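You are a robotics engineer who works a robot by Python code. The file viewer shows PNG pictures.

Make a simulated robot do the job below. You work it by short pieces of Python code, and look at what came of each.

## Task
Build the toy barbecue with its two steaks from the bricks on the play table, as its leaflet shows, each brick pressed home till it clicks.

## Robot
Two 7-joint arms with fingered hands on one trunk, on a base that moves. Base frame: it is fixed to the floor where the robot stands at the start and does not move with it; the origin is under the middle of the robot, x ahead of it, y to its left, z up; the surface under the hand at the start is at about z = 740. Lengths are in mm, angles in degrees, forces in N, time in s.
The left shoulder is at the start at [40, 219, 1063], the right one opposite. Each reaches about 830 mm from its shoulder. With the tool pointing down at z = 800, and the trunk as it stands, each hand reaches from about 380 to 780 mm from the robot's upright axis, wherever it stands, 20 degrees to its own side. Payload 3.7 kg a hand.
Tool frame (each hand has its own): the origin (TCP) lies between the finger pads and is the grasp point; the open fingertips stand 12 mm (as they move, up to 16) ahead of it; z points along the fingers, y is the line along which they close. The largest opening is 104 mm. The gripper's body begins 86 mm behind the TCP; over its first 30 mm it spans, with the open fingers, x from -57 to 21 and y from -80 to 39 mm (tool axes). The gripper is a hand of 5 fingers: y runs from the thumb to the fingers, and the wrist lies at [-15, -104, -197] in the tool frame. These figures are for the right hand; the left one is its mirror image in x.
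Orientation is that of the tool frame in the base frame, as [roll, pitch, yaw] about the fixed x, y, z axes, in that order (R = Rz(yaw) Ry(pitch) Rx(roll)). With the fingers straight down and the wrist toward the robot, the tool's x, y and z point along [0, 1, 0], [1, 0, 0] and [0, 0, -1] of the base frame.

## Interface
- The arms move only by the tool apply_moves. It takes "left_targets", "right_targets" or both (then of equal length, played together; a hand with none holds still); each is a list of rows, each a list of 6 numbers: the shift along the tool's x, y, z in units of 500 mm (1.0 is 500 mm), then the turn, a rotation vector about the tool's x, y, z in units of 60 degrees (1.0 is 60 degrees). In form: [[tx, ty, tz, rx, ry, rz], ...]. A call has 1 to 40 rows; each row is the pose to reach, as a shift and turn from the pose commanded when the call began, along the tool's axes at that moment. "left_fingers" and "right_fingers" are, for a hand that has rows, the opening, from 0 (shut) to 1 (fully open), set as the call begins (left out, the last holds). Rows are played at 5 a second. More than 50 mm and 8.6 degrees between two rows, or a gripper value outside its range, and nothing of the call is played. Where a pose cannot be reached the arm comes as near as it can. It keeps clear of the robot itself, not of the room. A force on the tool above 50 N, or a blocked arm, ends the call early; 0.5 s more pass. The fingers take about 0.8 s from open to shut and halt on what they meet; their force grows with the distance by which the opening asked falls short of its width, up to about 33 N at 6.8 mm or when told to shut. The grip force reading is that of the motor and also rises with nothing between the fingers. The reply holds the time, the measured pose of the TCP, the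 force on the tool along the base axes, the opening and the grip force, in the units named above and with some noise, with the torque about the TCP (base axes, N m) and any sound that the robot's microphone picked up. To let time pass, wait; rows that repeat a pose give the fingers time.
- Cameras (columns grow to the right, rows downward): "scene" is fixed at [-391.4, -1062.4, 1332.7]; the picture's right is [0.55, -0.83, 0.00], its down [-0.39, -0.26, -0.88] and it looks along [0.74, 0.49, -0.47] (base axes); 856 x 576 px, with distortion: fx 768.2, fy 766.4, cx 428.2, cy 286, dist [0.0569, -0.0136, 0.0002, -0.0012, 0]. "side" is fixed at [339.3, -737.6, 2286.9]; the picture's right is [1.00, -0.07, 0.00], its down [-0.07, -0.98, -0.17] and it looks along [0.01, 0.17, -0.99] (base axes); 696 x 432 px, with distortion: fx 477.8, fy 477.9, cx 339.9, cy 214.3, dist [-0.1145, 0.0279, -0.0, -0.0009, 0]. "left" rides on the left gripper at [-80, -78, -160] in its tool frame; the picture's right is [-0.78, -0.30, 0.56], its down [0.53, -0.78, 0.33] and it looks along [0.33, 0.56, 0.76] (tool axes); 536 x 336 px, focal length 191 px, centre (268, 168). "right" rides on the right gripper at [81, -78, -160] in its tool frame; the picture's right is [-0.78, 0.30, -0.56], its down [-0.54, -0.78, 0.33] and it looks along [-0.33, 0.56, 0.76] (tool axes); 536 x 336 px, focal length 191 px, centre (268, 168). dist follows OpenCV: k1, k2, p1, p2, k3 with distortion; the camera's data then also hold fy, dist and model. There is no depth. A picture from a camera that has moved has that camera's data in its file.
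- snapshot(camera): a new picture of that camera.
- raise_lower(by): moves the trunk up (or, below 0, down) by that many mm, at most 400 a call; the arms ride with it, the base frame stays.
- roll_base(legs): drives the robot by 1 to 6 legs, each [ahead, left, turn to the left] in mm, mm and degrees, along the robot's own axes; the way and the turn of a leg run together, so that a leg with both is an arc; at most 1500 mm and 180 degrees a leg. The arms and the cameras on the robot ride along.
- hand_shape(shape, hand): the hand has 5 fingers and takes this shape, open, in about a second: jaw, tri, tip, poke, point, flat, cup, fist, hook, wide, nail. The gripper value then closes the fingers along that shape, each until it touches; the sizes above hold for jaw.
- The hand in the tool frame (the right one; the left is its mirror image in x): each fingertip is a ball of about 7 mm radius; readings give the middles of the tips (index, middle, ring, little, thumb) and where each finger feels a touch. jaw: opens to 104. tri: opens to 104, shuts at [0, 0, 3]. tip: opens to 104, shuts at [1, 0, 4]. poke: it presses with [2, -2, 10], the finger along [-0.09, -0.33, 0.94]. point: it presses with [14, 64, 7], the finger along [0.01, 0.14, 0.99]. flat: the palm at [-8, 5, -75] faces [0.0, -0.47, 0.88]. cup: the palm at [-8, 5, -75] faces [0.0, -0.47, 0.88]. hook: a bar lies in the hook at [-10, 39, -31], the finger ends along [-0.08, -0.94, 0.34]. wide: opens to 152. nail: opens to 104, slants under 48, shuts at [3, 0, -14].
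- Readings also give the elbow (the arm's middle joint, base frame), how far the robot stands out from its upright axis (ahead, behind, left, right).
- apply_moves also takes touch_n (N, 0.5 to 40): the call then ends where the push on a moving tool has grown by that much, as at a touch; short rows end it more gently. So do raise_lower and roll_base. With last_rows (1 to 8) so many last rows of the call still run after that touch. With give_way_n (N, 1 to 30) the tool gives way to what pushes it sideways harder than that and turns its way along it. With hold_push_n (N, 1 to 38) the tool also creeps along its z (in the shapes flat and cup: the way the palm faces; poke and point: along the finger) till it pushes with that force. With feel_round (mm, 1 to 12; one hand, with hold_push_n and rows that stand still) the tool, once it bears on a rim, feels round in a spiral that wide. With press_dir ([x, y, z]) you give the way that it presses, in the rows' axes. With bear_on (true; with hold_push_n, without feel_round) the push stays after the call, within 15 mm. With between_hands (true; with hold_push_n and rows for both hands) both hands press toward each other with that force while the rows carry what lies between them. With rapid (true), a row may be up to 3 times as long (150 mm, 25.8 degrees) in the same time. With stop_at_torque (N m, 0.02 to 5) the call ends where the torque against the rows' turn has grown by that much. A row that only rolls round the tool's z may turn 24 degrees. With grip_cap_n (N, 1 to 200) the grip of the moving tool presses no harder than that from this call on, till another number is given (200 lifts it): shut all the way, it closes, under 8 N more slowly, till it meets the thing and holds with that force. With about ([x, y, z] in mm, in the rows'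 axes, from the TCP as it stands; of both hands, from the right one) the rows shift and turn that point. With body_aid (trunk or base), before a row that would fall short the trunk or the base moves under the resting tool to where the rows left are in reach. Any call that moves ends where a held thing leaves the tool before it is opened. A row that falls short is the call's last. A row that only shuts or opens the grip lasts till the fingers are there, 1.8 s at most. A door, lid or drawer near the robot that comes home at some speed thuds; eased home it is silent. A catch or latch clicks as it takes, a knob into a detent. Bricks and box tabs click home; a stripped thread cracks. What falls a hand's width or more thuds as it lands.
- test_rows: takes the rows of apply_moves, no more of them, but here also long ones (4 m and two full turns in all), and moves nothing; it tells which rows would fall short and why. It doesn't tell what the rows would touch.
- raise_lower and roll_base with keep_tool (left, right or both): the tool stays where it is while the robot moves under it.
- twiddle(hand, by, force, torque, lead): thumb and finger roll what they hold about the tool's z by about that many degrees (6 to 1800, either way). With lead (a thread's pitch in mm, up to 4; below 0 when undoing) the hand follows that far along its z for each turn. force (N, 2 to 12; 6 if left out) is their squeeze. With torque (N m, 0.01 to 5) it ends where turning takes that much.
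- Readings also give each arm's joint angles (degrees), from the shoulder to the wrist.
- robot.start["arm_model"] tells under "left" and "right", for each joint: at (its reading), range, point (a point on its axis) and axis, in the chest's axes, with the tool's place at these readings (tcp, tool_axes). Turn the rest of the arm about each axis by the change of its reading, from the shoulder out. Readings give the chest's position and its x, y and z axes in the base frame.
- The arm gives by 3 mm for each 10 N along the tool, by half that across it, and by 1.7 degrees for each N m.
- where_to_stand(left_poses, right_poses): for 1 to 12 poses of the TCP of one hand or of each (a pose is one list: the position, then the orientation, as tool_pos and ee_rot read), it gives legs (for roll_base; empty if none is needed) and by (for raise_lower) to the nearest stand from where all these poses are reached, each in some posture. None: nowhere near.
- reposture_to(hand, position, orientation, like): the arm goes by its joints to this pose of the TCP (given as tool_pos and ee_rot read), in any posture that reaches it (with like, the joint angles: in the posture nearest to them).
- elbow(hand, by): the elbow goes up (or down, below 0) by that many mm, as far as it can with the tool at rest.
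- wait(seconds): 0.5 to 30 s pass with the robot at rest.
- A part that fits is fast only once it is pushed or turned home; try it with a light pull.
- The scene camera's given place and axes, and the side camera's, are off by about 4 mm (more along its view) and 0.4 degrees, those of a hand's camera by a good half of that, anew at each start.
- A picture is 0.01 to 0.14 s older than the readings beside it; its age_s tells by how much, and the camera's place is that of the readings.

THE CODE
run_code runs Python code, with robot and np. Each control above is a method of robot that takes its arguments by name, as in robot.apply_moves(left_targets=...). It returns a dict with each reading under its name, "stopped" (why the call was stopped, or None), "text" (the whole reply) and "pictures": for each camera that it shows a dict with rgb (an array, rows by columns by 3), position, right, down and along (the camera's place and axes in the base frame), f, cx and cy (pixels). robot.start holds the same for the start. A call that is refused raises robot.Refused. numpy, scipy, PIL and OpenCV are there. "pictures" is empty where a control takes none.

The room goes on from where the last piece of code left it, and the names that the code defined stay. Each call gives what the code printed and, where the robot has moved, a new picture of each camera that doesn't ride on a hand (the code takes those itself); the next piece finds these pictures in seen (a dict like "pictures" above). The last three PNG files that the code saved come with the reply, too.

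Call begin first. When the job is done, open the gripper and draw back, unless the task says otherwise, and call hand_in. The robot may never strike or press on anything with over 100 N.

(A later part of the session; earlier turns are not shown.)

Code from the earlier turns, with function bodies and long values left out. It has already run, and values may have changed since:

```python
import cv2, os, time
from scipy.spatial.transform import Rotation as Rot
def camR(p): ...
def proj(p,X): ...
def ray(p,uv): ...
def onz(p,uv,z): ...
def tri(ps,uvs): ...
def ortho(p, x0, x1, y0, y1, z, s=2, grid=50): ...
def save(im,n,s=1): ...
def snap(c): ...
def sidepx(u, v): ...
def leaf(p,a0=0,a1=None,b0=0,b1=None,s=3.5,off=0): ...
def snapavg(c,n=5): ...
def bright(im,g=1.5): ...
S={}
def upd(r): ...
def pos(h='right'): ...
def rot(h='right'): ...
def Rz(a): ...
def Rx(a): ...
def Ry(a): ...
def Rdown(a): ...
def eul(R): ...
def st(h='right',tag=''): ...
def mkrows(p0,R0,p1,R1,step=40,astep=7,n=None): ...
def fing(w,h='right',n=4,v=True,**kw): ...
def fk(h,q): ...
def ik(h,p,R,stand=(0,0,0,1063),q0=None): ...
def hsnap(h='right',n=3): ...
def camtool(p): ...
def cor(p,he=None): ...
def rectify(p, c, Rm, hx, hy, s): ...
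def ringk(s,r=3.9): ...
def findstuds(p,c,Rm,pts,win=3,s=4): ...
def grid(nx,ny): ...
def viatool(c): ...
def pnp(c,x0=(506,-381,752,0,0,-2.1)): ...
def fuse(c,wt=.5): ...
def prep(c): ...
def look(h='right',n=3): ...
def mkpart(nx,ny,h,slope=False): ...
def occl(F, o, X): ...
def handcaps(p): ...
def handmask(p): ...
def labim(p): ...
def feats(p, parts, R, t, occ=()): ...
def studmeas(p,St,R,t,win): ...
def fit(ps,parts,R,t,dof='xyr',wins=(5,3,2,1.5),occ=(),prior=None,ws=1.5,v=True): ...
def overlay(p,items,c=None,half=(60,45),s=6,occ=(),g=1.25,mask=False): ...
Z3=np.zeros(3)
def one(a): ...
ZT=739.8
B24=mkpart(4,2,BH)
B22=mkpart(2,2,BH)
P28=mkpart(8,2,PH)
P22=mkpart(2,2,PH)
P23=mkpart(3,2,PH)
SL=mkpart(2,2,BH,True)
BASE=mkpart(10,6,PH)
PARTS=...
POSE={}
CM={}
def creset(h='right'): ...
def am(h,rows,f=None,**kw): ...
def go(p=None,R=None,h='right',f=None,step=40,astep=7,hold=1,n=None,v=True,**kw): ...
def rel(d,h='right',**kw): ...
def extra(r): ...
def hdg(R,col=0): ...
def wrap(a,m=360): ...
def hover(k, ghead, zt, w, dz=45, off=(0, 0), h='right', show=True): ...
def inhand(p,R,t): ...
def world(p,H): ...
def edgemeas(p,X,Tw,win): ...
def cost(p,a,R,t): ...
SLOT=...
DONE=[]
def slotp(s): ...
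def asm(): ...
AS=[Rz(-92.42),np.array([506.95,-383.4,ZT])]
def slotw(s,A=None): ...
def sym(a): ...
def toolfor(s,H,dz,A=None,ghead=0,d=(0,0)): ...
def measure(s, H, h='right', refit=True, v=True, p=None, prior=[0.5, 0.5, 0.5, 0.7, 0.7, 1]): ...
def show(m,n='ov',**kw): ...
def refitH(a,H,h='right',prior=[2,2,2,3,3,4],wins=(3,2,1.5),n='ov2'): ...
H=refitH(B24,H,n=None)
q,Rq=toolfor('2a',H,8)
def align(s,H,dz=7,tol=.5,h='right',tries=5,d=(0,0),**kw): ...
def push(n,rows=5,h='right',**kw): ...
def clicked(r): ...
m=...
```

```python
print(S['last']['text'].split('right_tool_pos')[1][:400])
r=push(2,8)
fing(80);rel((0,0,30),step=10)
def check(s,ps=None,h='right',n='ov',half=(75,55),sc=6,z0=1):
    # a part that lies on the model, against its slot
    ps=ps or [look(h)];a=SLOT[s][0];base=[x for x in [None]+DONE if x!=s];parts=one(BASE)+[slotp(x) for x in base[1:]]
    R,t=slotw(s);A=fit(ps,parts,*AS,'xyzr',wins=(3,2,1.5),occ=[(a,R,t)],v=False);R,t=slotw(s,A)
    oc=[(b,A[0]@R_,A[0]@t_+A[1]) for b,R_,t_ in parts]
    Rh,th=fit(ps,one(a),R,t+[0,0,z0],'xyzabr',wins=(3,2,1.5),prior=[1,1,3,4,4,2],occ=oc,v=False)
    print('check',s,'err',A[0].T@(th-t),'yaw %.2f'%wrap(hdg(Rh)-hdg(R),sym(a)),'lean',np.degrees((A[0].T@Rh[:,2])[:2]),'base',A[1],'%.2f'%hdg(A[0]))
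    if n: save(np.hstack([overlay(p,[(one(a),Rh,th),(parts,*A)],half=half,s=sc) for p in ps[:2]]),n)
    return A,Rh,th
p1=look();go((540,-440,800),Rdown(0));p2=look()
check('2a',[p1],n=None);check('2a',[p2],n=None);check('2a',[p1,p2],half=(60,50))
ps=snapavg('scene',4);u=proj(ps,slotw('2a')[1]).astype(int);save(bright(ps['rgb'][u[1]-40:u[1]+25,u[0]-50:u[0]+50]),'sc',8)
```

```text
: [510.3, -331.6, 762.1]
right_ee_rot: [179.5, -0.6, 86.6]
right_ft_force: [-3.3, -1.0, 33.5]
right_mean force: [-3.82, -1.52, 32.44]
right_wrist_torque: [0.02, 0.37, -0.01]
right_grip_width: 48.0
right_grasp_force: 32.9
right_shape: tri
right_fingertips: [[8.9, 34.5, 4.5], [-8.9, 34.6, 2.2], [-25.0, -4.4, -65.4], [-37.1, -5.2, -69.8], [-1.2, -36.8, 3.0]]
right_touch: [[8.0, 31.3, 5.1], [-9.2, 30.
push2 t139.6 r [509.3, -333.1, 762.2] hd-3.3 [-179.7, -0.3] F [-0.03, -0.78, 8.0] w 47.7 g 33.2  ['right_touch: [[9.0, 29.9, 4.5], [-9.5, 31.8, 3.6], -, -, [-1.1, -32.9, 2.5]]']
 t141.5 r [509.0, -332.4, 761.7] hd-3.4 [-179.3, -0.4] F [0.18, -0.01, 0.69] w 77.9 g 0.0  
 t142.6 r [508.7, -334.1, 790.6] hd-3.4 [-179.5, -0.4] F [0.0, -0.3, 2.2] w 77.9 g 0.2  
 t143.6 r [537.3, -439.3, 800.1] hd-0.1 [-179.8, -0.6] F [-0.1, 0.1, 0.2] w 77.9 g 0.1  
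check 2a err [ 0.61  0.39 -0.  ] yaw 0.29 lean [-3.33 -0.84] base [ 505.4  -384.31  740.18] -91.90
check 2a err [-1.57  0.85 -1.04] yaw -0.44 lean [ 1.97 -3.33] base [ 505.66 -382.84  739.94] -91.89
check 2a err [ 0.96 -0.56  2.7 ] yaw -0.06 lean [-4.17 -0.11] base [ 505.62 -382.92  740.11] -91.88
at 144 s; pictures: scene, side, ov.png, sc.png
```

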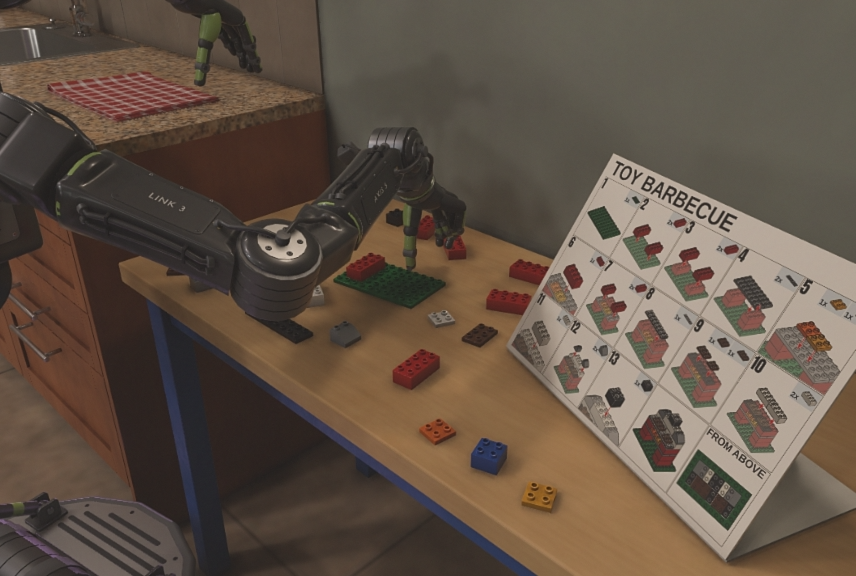

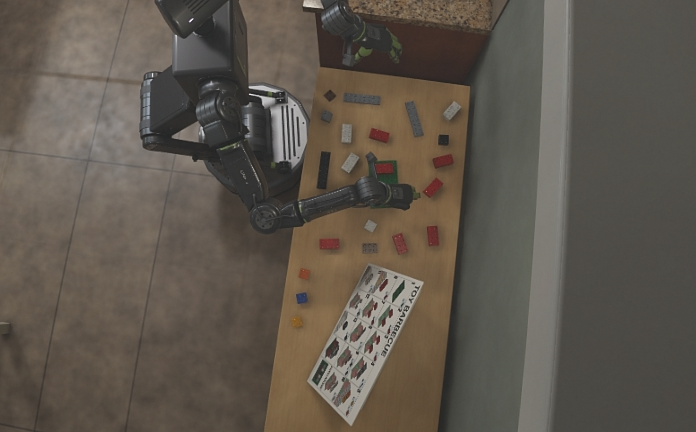

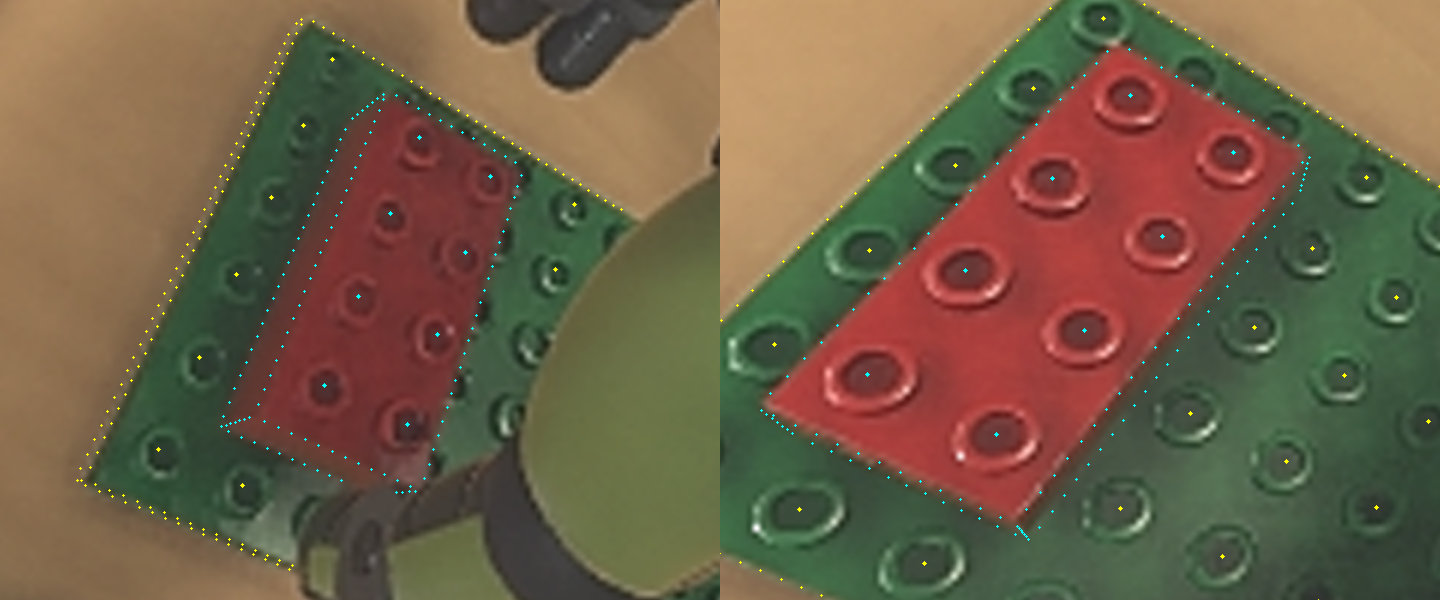

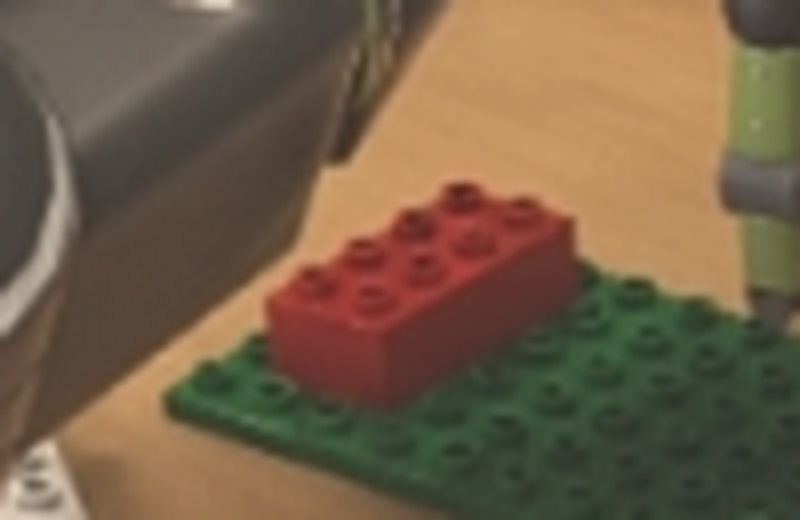

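```python
AS=[Rz(-91.88),np.array([505.62,-382.92,ZT])]
go((510,-380,830),Rdown(-2),v=False)
upd(robot.hand_shape(shape='poke',hand='right'));st();print(S['right_fingertips'])
fd=np.array([-.09,-.33,.94]);fd/=np.linalg.norm(fd)
def Rpoke(a,k=1.):
    v=np.cross(fd,[0,0,1]);v=v/np.linalg.norm(v)*np.arccos(fd[2])*k
    return Rdown(a)@Rot.from_rotvec(v).as_matrix()
print(Rpoke(0)@fd,np.array(S['right_fingertips'])@Rpoke(0).T)
go((510,-380,830),Rpoke(-2))
p=look();ps=snap('scene');u=proj(ps,pos()).astype(int)
save(np.hstack([cv2.resize(p['rgb'][60:300,130:400],(675,600),interpolation=cv2.INTER_CUBIC),cv2.resize(bright(ps['rgb'][u[1]-110:u[1]+40,u[0]-90:u[0]+60]),(600,600),interpolation=cv2.INTER_CUBIC)]),'ov')
print(S['right_elbow'])
```

```text
t146.4 r [512.2, -380.0, 829.3] hd-1.8 [-179.5, 0.0] F [-0.5, -0.3, 0.7] w 0.2 g 0.1  
[[1.6, 2.8, 4.0], [-8.5, -2.0, -42.0], [-24.4, -7.8, -48.6], [-37.5, -7.9, -57.6], [11.2, 1.4, -38.3]]
[ 0.  0. -1.] [[  3.94   1.91  -2.69]
 [-15.61 -12.21  38.04]
 [-23.02 -28.55  40.9 ]
 [-25.89 -42.41  48.15]
 [-11.49   7.69  37.46]]
 t147.4 r [510.7, -379.9, 829.5] hd-2.7 [160.8, -5.4] F [-0.1, -0.2, 0.5] w 0.2 g 0.0  
[76.1, -524.8, 983.9]
at 147 s; pictures: scene, side, ov.png
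```

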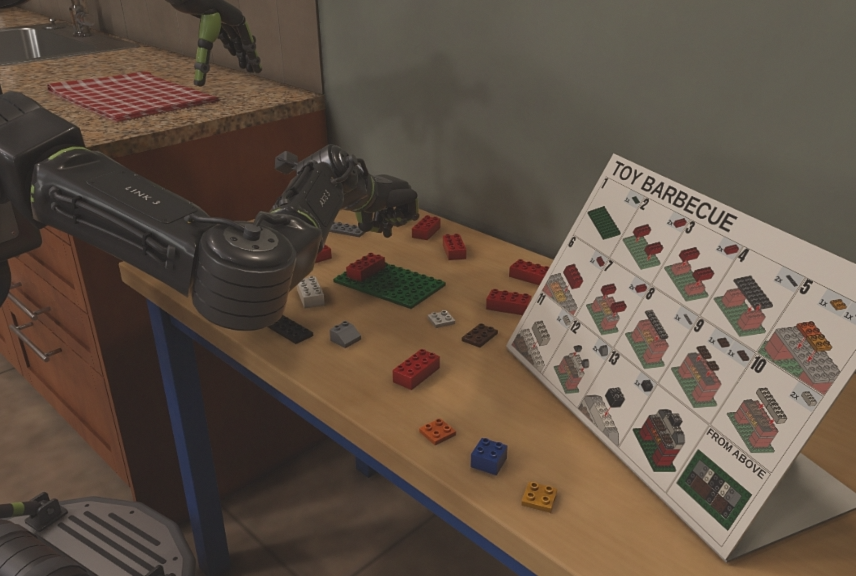

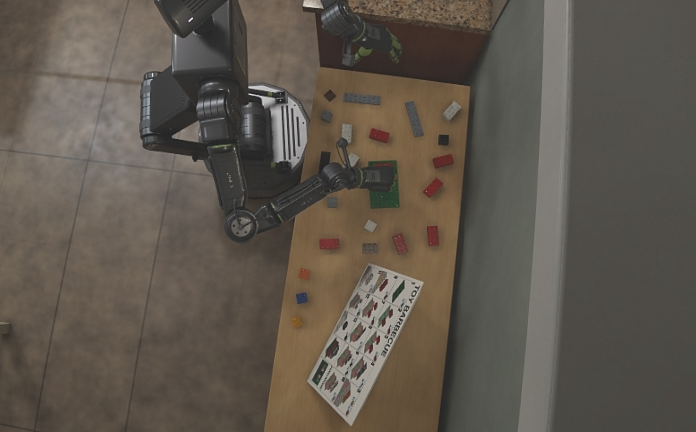

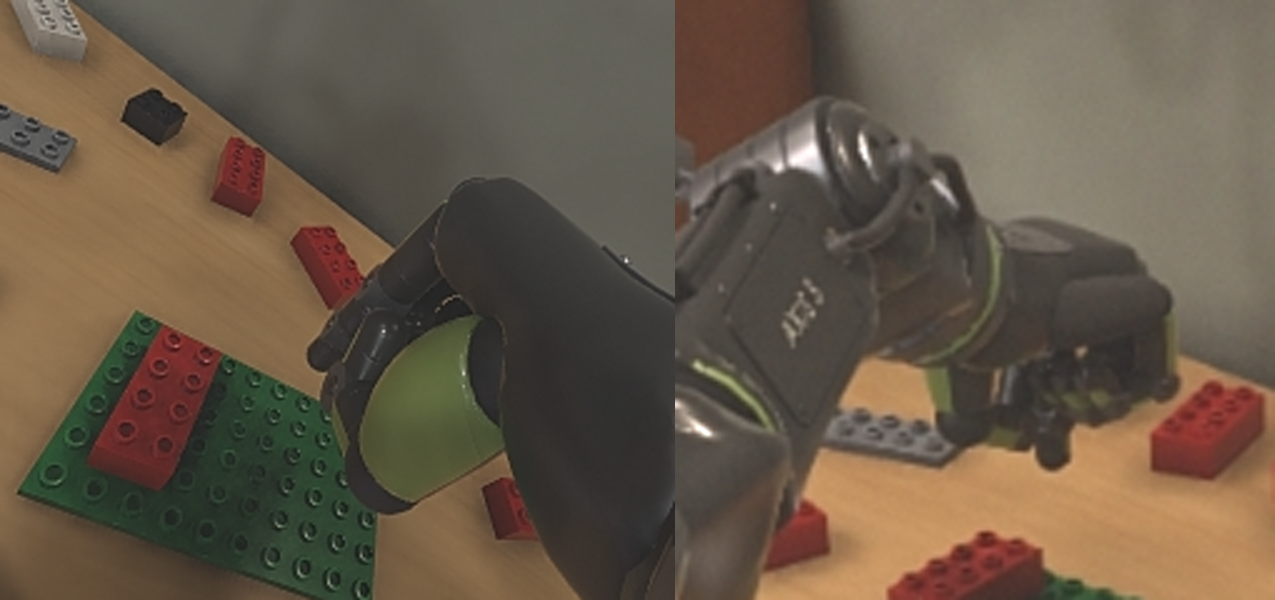

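```python
TIP=np.array([1.6,2.8,4.0])
def aw(x,y,z): return AS[0]@np.array([x,y,z],float)+AS[1]
def tipm(h='right',i=0): return AS[0].T@(pos(h)+rot(h)@np.array(S[h+'_fingertips'][i])-AS[1])
Rp=Rpoke(-2)
go(aw(-44,0,25.6+7+20)-Rp@TIP,Rp,hold=2);print(tipm())
go(aw(-44,0,25.6+7-2)-Rp@TIP,Rp,step=3,touch_n=2,hold=0);print(tipm())
for n in (8,16,24,32,38):
    r=push(n,8);print(tipm(),S['right_fingertips'][0])
    if clicked(r): break
p=look();check('2a',[p])
```

```text
t148.4 r [502.9, -339.8, 795.9] hd-2.9 [160.9, -5.3] F [-0.06, 0.57, -0.3] w 0.2 g 0.1  
[-45.79  -2.43  53.45]
 t150.5 r [504.2, -340.3, 777.9] hd-2.9 [160.9, -5.3] F [-0.9, 0.2, 1.6] w 0.2 g 0.0 STOP:stopped in row 8 (right hand): the force on the tool changed by as much as was asked; the commanded pose now lies on the row's line, as far along as the tool got ['right_touch: [[0.3, -1.3, 7.8], -, -, -, -]']
[-45.33  -1.11  35.45]
push8 t152.3 r [504.2, -339.5, 776.5] hd-3.0 [160.4, -5.3] F [0.27, 1.04, 6.13] w 0.2 g 0.1  ['right_touch: [[0.3, -1.5, 6.6], -, -, -, -]']
[-45.68  -2.19  34.39] [2.1, -0.2, 2.6]
push16 t154.1 r [503.4, -339.9, 774.6] hd-3.0 [159.8, -5.4] F [-1.04, 1.79, 13.26] w 0.2 g 0.1  ['right_touch: [[0.7, 2.1, 7.9], -, -, -, -]']
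[-44.94  -1.92  32.85] [1.8, 0.9, 2.6]
push24 t155.9 r [503.0, -339.8, 774.4] hd-2.9 [159.3, -5.4] F [-3.49, 1.07, 22.38] w 0.2 g 0.1  ['right_touch: [[0.1, 3.2, 7.6], -, -, -, -]', 'heard: click']
[-45.03  -2.31  32.66] [1.8, 0.9, 2.6]
check 2a err [ 0.44  0.57 -0.08] yaw 0.01 lean [-0.1  -0.15] base [ 505.52 -383.91  740.05] -91.97
at 156 s; pictures: scene, side, ov.png
```

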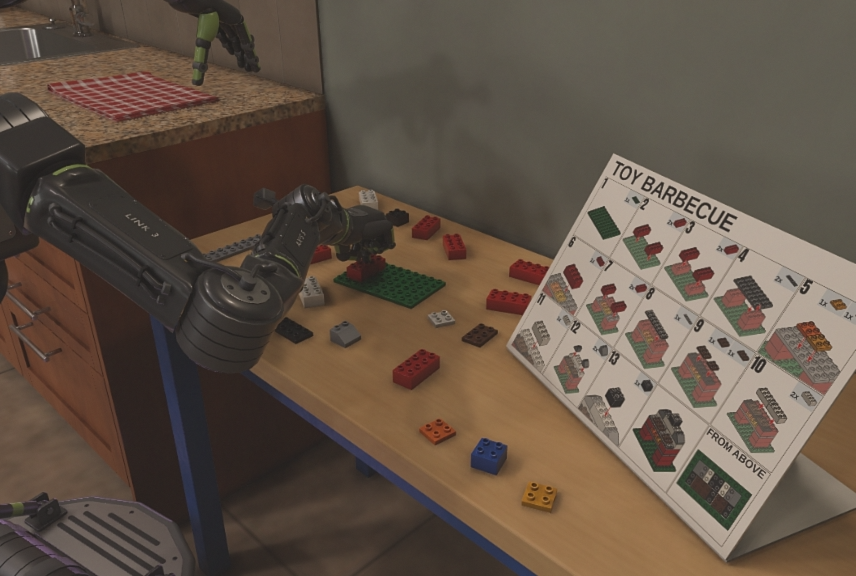

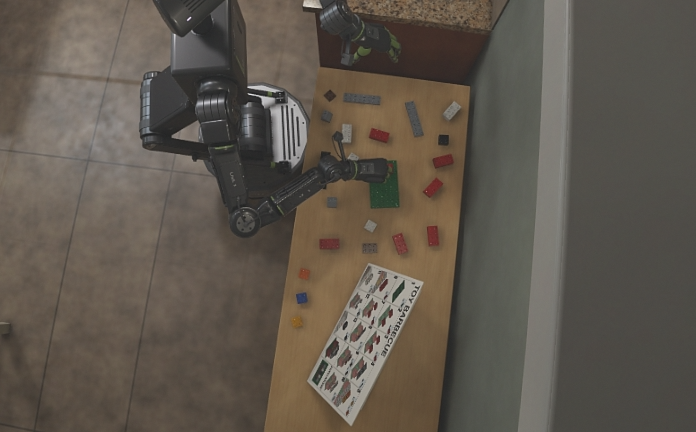

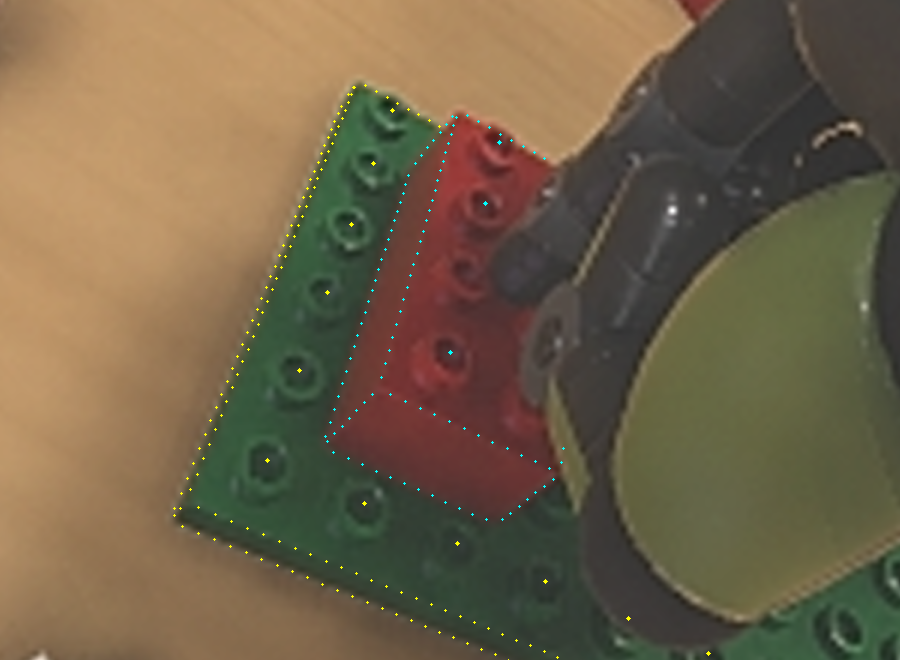

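```python
DONE.append('2a')
def unload(h='right',up=30):
    F=np.linalg.norm(S[h+'_ft_force']);creset(h)
    am(h,mkrows(Z3,rot(h),[0,0,F*.3+up],rot(h),step=6));creset(h)
def shape(s,h='right'): upd(robot.hand_shape(shape=s,hand=h))
def relocate(ps=None,v=True):
    ps=ps or [look()];A=fit(ps,asm(),*AS,'xyzr',wins=(4,3,2,1.5),v=v);AS[0]=A[0];AS[1]=np.r_[A[1][:2],ZT];return A
def pick(k,ghead,zb=14.5,w=84,off=(0,0),h='right',dz=50,lift=45,cap=200,fz=4):
    a=PARTS[k][0];tg,Rg=hover(k,ghead,ZT+zb+fz,w,dz=dz,off=off,h=h,show=False)
    r=go(tg,Rg,h,step=8,touch_n=4,v=False)
    if r['stopped']: raise Exception('touched')
    for i in range(3):
        p=look(h);R,t=fit(p,one(a),*POSE[k],'xyr',wins=(3,2,1.5),v=False)
        e=np.r_[(t+R@np.r_[off,0])[:2],tg[2]]-p['tp'];et=Rg.T@e;print('pick err',et)
        if (abs(et[0])<.7 and abs(et[1])<1.5 and abs(et[2])<1.) or i==2: break
        rel(e*.7,h,hold=2,v=False)
    fing(0,h,n=6,grip_cap_n=cap)
    p=look(h);R,t=fit(p,one(a),R,t,'xyzabr',wins=(3,2,1.5),prior=[2,2,.4,1,1,3],v=False);H=inhand(p,R,t);print('H0',H[1]);i1=overlay(p,[(one(a),R,t)])
    rel((0,0,lift),h,step=10,hold=2)
    p=look(h);R,t=fit(p,one(a),*world(p,H),'xyzabr',wins=(3,2,1.5),prior=[1.5,1.5,.7,1.5,1.5,3]);H=inhand(p,R,t);print('H',H[1],np.degrees(np.arcsin(H[0][:2,2])),'%.1f'%hdg(H[0]))
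    save(np.hstack([i1,overlay(p,[(one(a),R,t)])]),'pick');return H
def travel(p,R,z=860,h='right'):
    c=CM[h]['p'].copy()
    if c[2]<z-1: go([c[0],c[1],z],None,h,v=False,hold=0)
    go([p[0],p[1],max(z,p[2])],R,h,v=False,hold=0)
def bring(s,H,ghead=0,z=860,h='right',dz=7,d=(.3,.3),**kw):
    q,Rq=toolfor(s,H,25,ghead=ghead,d=d);travel(q,Rq,z,h);go(q,Rq,h,hold=2,v=False)
    m=measure(s,H,h,v=False);AS[0]=m['A'][0];AS[1]=np.r_[m['A'][1][:2],ZT]
    q,Rq=toolfor(s,H,dz+1,ghead=ghead,d=d);go(q,Rq,h,hold=2,step=6,v=False,touch_n=3)
    m=align(s,H,dz,h=h,d=d,**kw);show(m);return m
unload(up=40);relocate();go((440,-480,850),Rdown(-10),v=False);shape('tri')
H=pick('G',0)
m=bring('2b',H)
```

```text
!! off by [  1.3   -1.9  -16.96]
fit [ 507.05 -385.69  739.93] ang [  0.     0.   -92.09] n 351 studs 31 med 0.21 p80 0.53
fit [ 313.3  -568.48  739.8 ] ang [ 0.    0.   -2.71] n 262 studs 15 med 0.19 p80 0.40
pick err [-1.43 -0.73 -0.52]
pick err [ 0.96 -0.61 -0.39]
pick err [ 0.03  0.58 -0.36]
 t168.9 r [312.7, -569.0, 758.6] hd-2.5 [-180.0, 0.1] F [0.08, 0.08, 0.08] w 48.9 g 32.9  ['right_touch: [[8.1, 31.8, 3.6], [-9.4, 31.0, 4.1], -, -, [0.2, -32.8, 3.3]]']
H0 [-0.33 -0.16 19.42]
 t170.5 r [312.6, -568.5, 803.2] hd-2.6 [180.0, 0.2] F [0.08, 0.1, 0.34] w 48.9 g 33.1  ['right_touch: [[8.1, 30.9, 4.5], [-9.1, 30.5, 3.3], -, -, [-0.9, -32.2, 2.5]]']
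fit [ 312.74 -568.31  784.36] ang [-0.76 -0.48 -3.12] n 84 studs 6 med 0.05 p80 0.11
H [-0.24 -0.31 19.21] [ 0.59 -0.46] 90.5
2b err [ 0.7   0.45 24.98] yaw -0.17 lean [-0.37 -0.25] base [ 507.29 -385.21  739.56] -92.13
2b err [-0.59  0.13  8.42] yaw 0.85 lean [-0.62  0.33] base [ 507.43 -385.75  740.64] -92.03
2b err [0.2  0.61 8.36] yaw 0.27 lean [-0.47  0.37] base [ 507.54 -385.34  739.84] -92.09
at 177 s; pictures: scene, side, pick.png, ov.png
```

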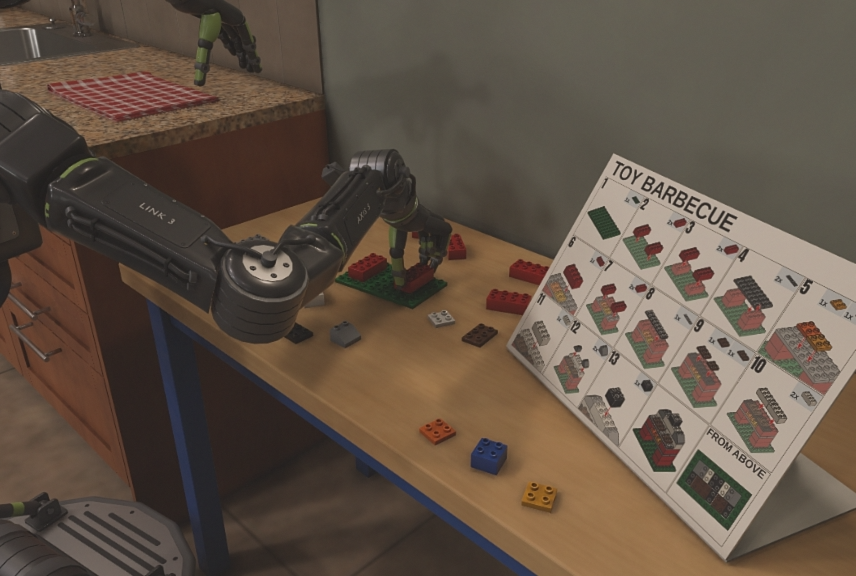

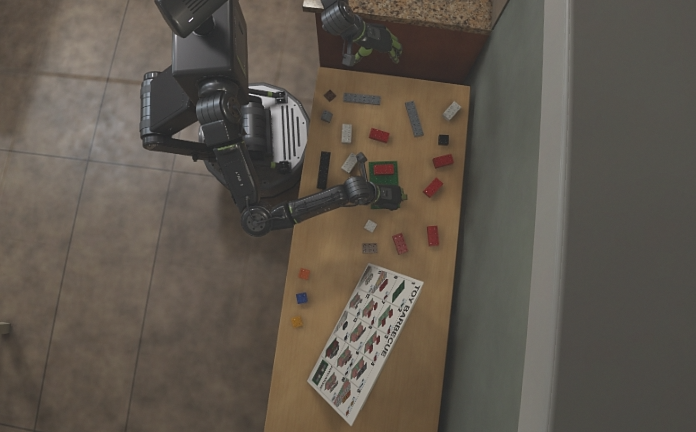

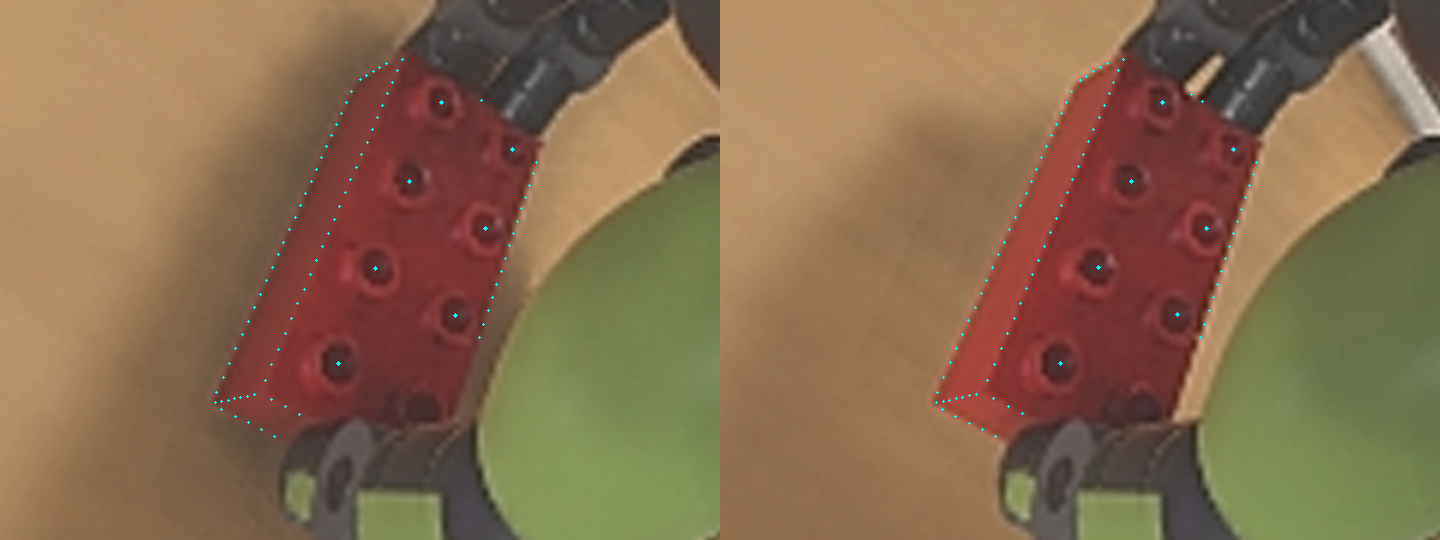

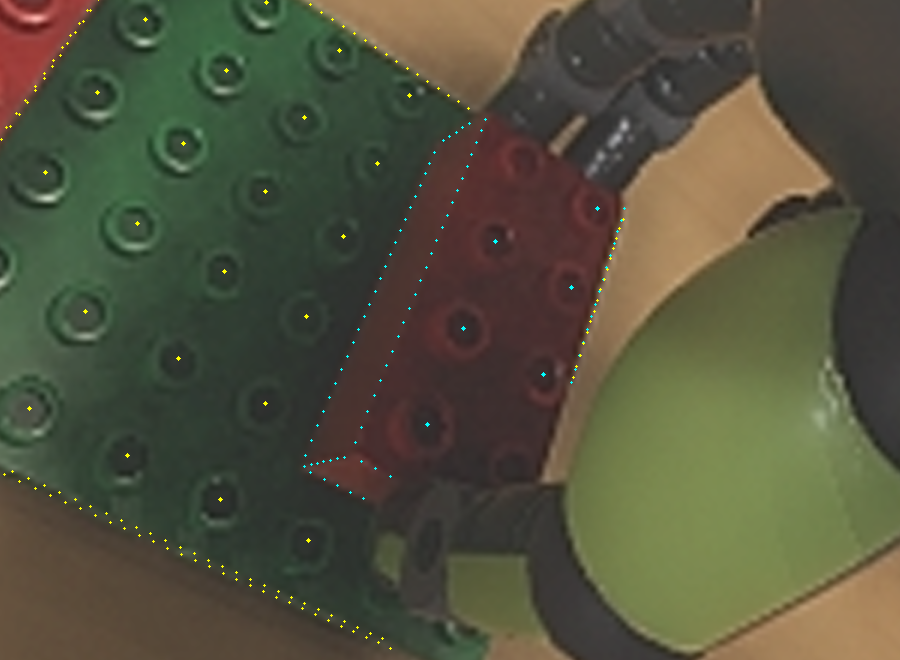

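```python
def seat(s,H,forces=(4,12,22,30,36),h='right',rows=8,mz=4.2):
    for n in forces:
        r=push(n,rows,h);m=measure(s,H,h,v=False,prior=[1,1,2,2,2,2])
        if clicked(r): show(m);return True
        if n>=10 and m['e'][2]>mz: print('not in');break
    show(m);return False
ok=seat('2b',H)
```

```text
push4 t179.2 r [507.6, -433.3, 768.5] hd-2.1 [-179.4, -0.7] F [-0.38, -0.45, 2.02] w 48.1 g 32.8  ['right_touch: [[9.3, 30.7, 3.9], [-7.7, 31.0, 4.2], -, -, [0.2, -31.8, 3.5]]']
2b err [0.82 0.42 2.42] yaw -0.03 lean [-0.67  0.08] base [ 507.83 -384.5   740.1 ] -91.68
push12 t181.0 r [507.6, -435.2, 767.5] hd-1.8 [-179.9, -0.5] F [-1.02, -0.76, 9.82] w 48.1 g 32.7  ['right_touch: [[8.5, 30.9, 4.0], [-8.2, 31.4, 4.5], -, -, [0.1, -32.9, 3.1]]']
2b err [1.05 0.74 1.04] yaw 0.10 lean [-0.65 -0.05] base [ 508.22 -385.36  739.95] -91.62
push22 t182.8 r [507.1, -434.2, 762.5] hd-2.1 [179.9, -0.6] F [-2.04, -0.37, 18.47] w 48.2 g 33.3  ['right_touch: [[9.1, 29.2, 4.4], [-7.8, 29.4, 2.6], -, -, [-0.2, -33.3, 3.0]]', 'heard: click']
2b err [ 0.4  -0.1  -0.55] yaw -0.08 lean [-0.43 -0.04] base [ 507.32 -384.94  739.73] -91.64
at 183 s; pictures: scene, side, ov.png
```

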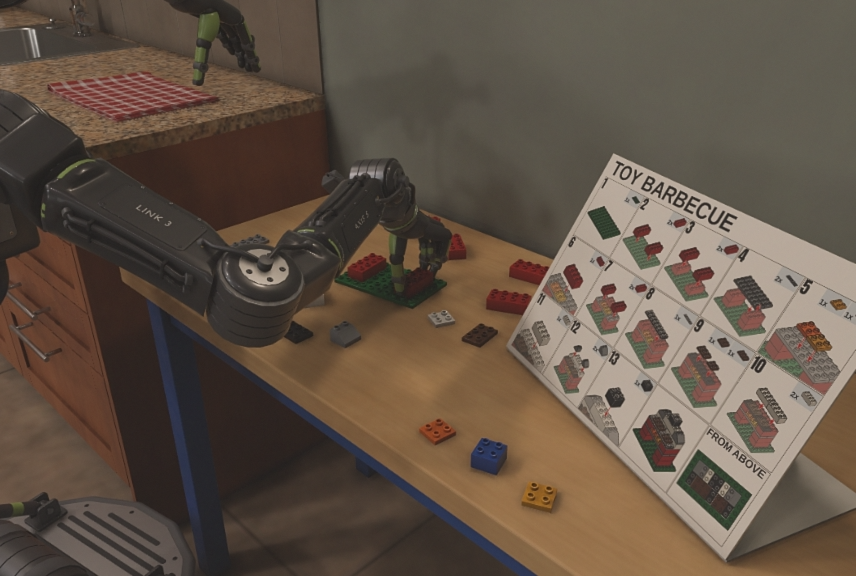

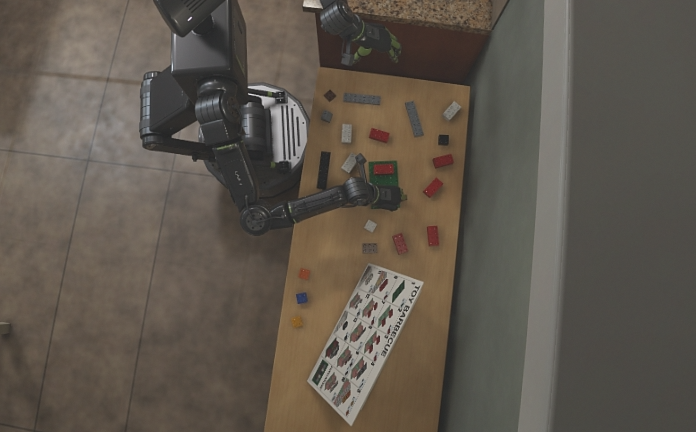

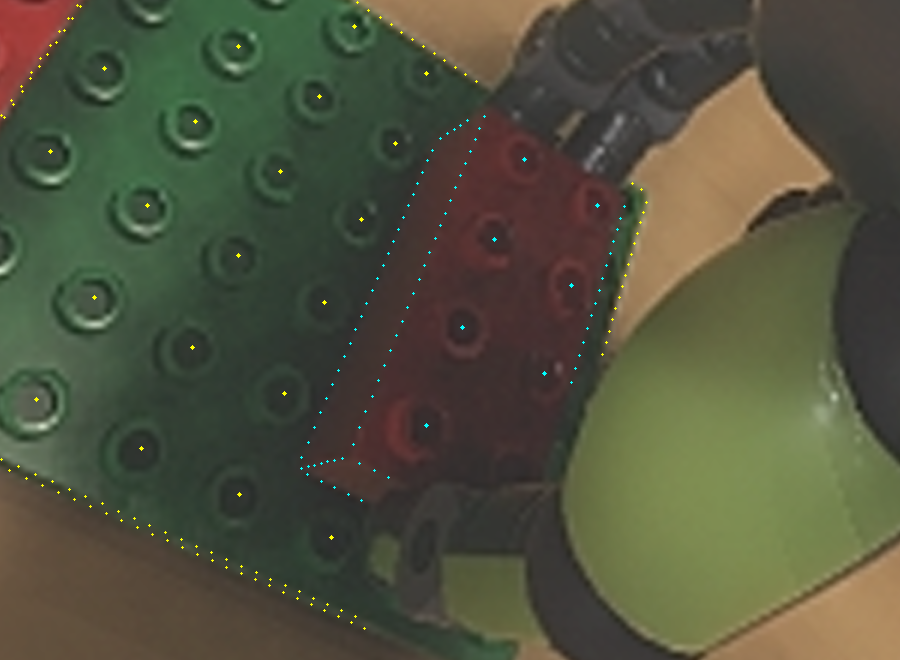

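```python
def release(s,w=80,h='right',up=35,done=True):
    for i in range(3):
        if S[h+'_ft_force'][2]<4.5: break
        am(h,[[0]*6]*8,hold_push_n=1.5)
    fing(w,h,v=False);creset(h);rel((0,0,up),h,step=8,v=False,hold=2)
    r=check(s,[look(h)],h,n='chk')
    if done and s not in DONE: DONE.append(s)
    AS[0]=r[0][0];AS[1]=np.r_[r[0][1][:2],ZT];return r
release('2b')
go((430,110,1110),None,'left')
travel((505,-215,840),Rdown(-20),840)
H=pick('A',-20)
m=bring('3a',H,z=850)
```

```text
check 2b err [ 0.57  0.37 -1.  ] yaw 0.08 lean [-0.6  -0.48] base [ 506.28 -384.7   740.09] -91.73
 t190.3 l [432.2, 111.5, 1111.4] hd0.1 [-179.9, -0.1] F [0.4, 0.0, 1.1] w 103.7 g 0.0  
!! off by [ 3.8  1.5 -4.1]
fit [ 505.53 -215.88  739.8 ] ang [  0.     0.   -21.26] n 262 studs 16 med 0.22 p80 0.40
pick err [0.49 0.47 0.64]
 t199.3 r [503.6, -216.0, 759.5] hd-21.3 [-180.0, -0.1] F [-0.1, 0.05, -0.19] w 48.7 g 32.8  ['right_touch: [[9.1, 31.5, 4.0], [-9.1, 30.7, 4.0], -, -, [0.2, -33.0, 3.1]]']
H0 [-0.16 -1.02 19.88]
 t200.8 r [503.8, -216.0, 805.3] hd-21.3 [-180.0, -0.1] F [-0.15, -0.12, -0.26] w 48.4 g 33.5  ['right_touch: [[8.9, 31.2, 3.5], [-9.2, 31.0, 4.1], -, -, [-0.1, -32.4, 2.7]]']
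fit [ 502.74 -216.35  784.81] ang [ -0.58  -0.15 -21.77] n 84 studs 3 med 0.03 p80 0.07
H [-0.3  -0.89 20.21] [ 0.72 -0.23] 90.5
3a err [ 0.63  3.01 24.33] yaw 0.38 lean [-0.18 -0.23] base [ 504.9  -384.72  739.83] -91.87
3a err [ 0.16 -0.34  8.22] yaw -0.32 lean [-0.39 -0.39] base [ 504.84 -384.88  740.34] -91.79
3a err [1.36 0.03 7.9 ] yaw -0.41 lean [-0.21 -0.39] base [ 504.91 -384.5   739.74] -91.77
3a err [-0.38  0.54  6.92] yaw 1.58 lean [ 0.17 -0.09] base [ 504.69 -385.4   739.44] -91.74
3a err [0.46 0.25 7.39] yaw 0.07 lean [ 0.13 -0.42] base [ 504.61 -385.14  740.33] -91.76
at 209 s; pictures: scene, side, chk.png, pick.png, ov.png
```

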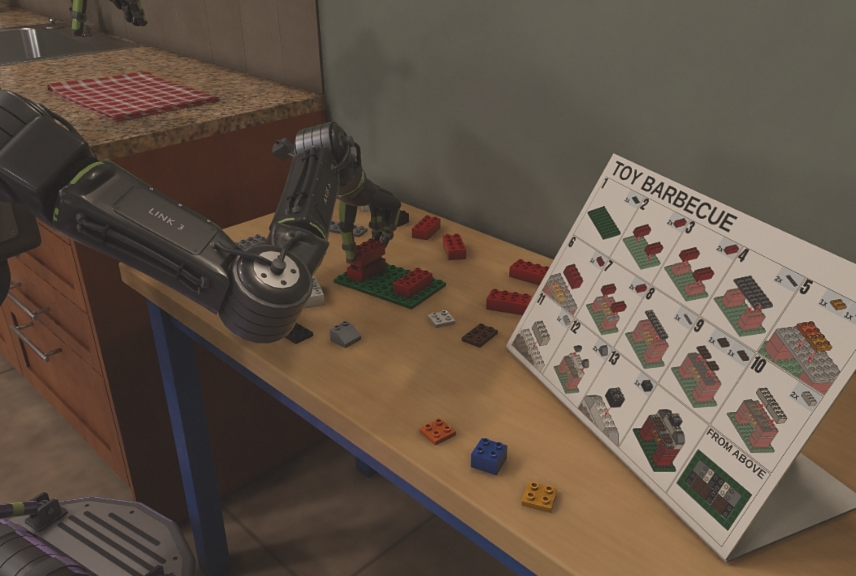

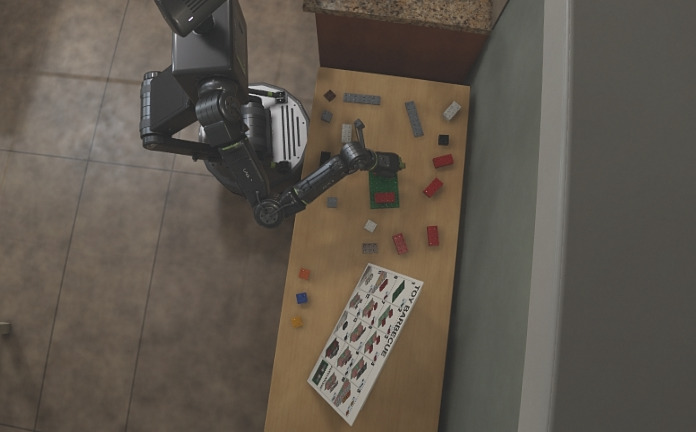

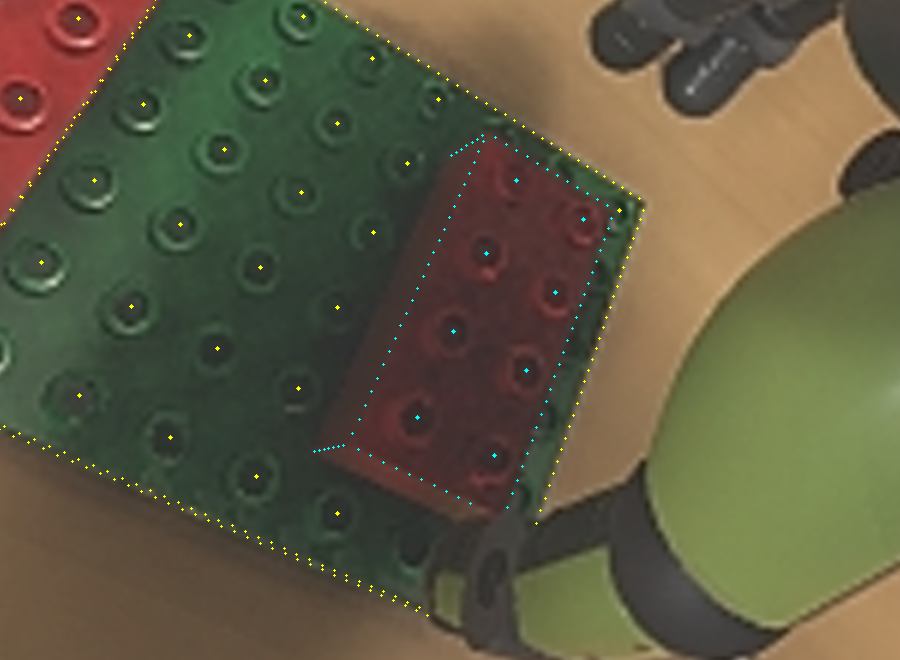

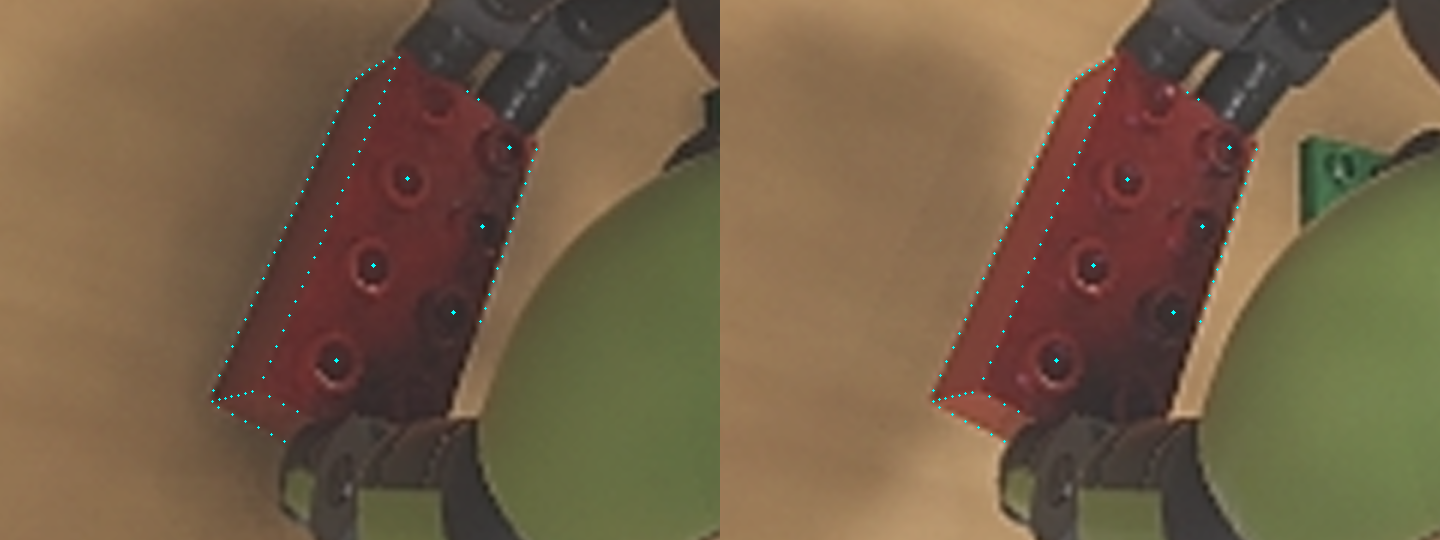

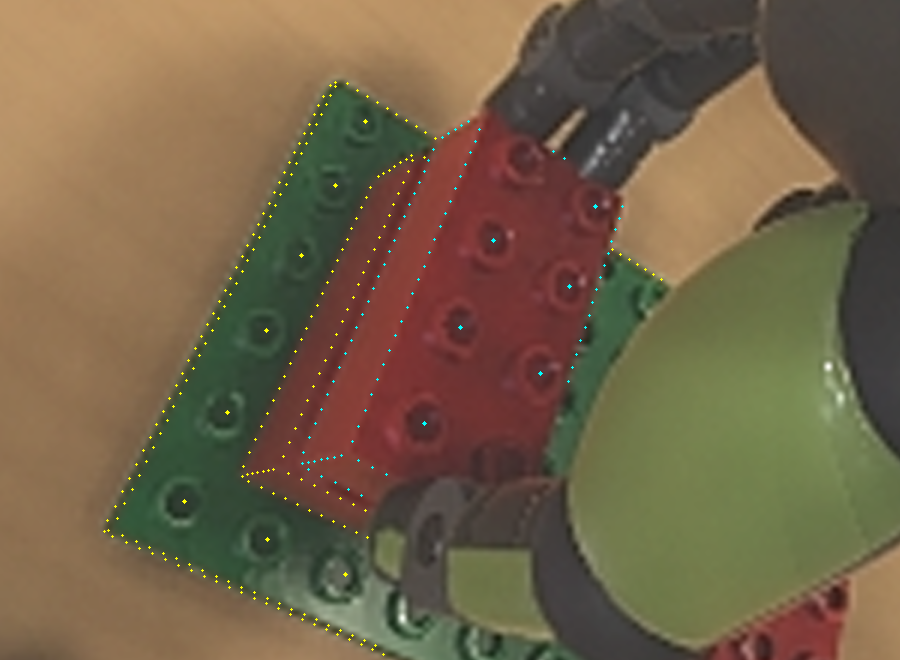

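```python
ok=seat('3a',H)
if ok:
    release('3a')
    travel((668,-409,830),Rdown(42),845)
    H=pick('C',42)
    print(S['right_elbow'],S['right_joint angles'])
    m=bring('3b',H,z=850)
```

```text
push4 t210.6 r [508.0, -337.1, 788.4] hd-2.2 [-179.7, -0.9] F [-0.55, -0.23, 2.15] w 47.9 g 32.8  ['right_touch: [[8.8, 30.1, 4.1], [-9.0, 29.5, 4.5], -, -, [-0.4, -33.5, 3.1]]']
3a err [0.44 0.39 2.75] yaw -1.06 lean [-0.66 -0.42] base [ 506.09 -384.5   739.58] -91.74
push12 t212.4 r [508.1, -337.0, 788.0] hd-2.1 [-179.9, -0.7] F [-0.56, -0.03, 10.17] w 47.9 g 33.2  ['right_touch: [[9.5, 30.8, 3.8], [-8.3, 30.3, 4.2], -, -, [-0.2, -32.7, 2.2]]']
3a err [0.49 0.57 2.68] yaw -1.01 lean [-0.59 -0.88] base [ 505.1  -384.63  739.18] -91.83
push22 t214.3 r [509.3, -337.1, 784.1] hd-2.2 [179.8, -0.7] F [-1.34, 0.1, 18.23] w 47.8 g 33.0  ['right_touch: [[9.1, 30.1, 3.5], [-9.3, 30.0, 3.4], -, -, [-0.2, -33.9, 2.1]]', 'heard: click']
3a err [ 1.03  0.91 -1.45] yaw 0.38 lean [-1.42 -1.34] base [ 504.68 -384.28  740.22] -92.67
check 3a err [-1.67 -1.66  2.52] yaw -0.52 lean [1.44 1.17] base [ 502.87 -385.26  740.2 ] -92.47
!! off by [-5.3  1.2  1.5]
!! off by [-6.35  0.78 32.1 ]
!! off by [-6.05  1.88 49.4 ]
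fit [ 668.06 -408.62  739.8 ] ang [ 0.    0.   42.08] n 263 studs 16 med 0.38 p80 0.61
!! off by [-8.16  1.22 67.2 ]
pick err [-7.02  4.17 67.18]
!! off by [-6.26  4.09 34.73]
pick err [-8.41  4.12 55.79]
!! off by [-6.28  2.93 35.05]
pick err [-9.02  3.95 51.07]
 t230.6 r [658.9, -404.8, 809.4] hd41.0 [-179.9, 0.1] F [0.03, 0.08, 0.04] w 0.3 g 33.1  
H0 [-8.97  4.66 69.9 ]
 t232.7 r [658.0, -405.8, 853.7] hd41.0 [-179.8, 0.1] F [0.06, 0.08, -0.03] w 0.3 g 33.6  
fit [ 668.48 -407.19  783.77] ang [-5.95 -7.6  44.18] n 35 studs 3 med 0.15 p80 0.27
H [-8.03  6.47 70.01] [ 5.43 -8.04] 86.8
[315.7, -370.8, 1033.1] [78.8, 30.5, -26.8, 20.1, 64.6, -79.3, -62.2]
3b err [-2.06 -1.36 16.89] yaw -0.75 lean [ 5.25 -3.39] base [ 503.6  -385.2   741.11] -92.47
3b err [-3.96 -1.78 18.72] yaw 1.65 lean [-9.19 -2.23] base [ 503.68 -384.37  739.26] -92.51
3b err [-0.3   1.44  2.2 ] yaw -1.71 lean [6.23 6.36] base [ 503.85 -385.29  739.12] -92.49
3b err [-1.37  0.32  7.35] yaw 0.64 lean [5.5  0.48] base [ 503.58 -384.35  739.47] -92.41
3b err [  8.55   0.06 -11.9 ] yaw 0.26 lean [ 0.16 -2.56] base [ 503.33 -383.84  739.68] -92.43
3b err [-4.07  0.37 11.  ] yaw 1.38 lean [11.24  0.85] base [ 503.6  -384.01  739.  ] -92.44
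at 241 s; pictures: scene, side, chk.png, pick.png, ov.png
```

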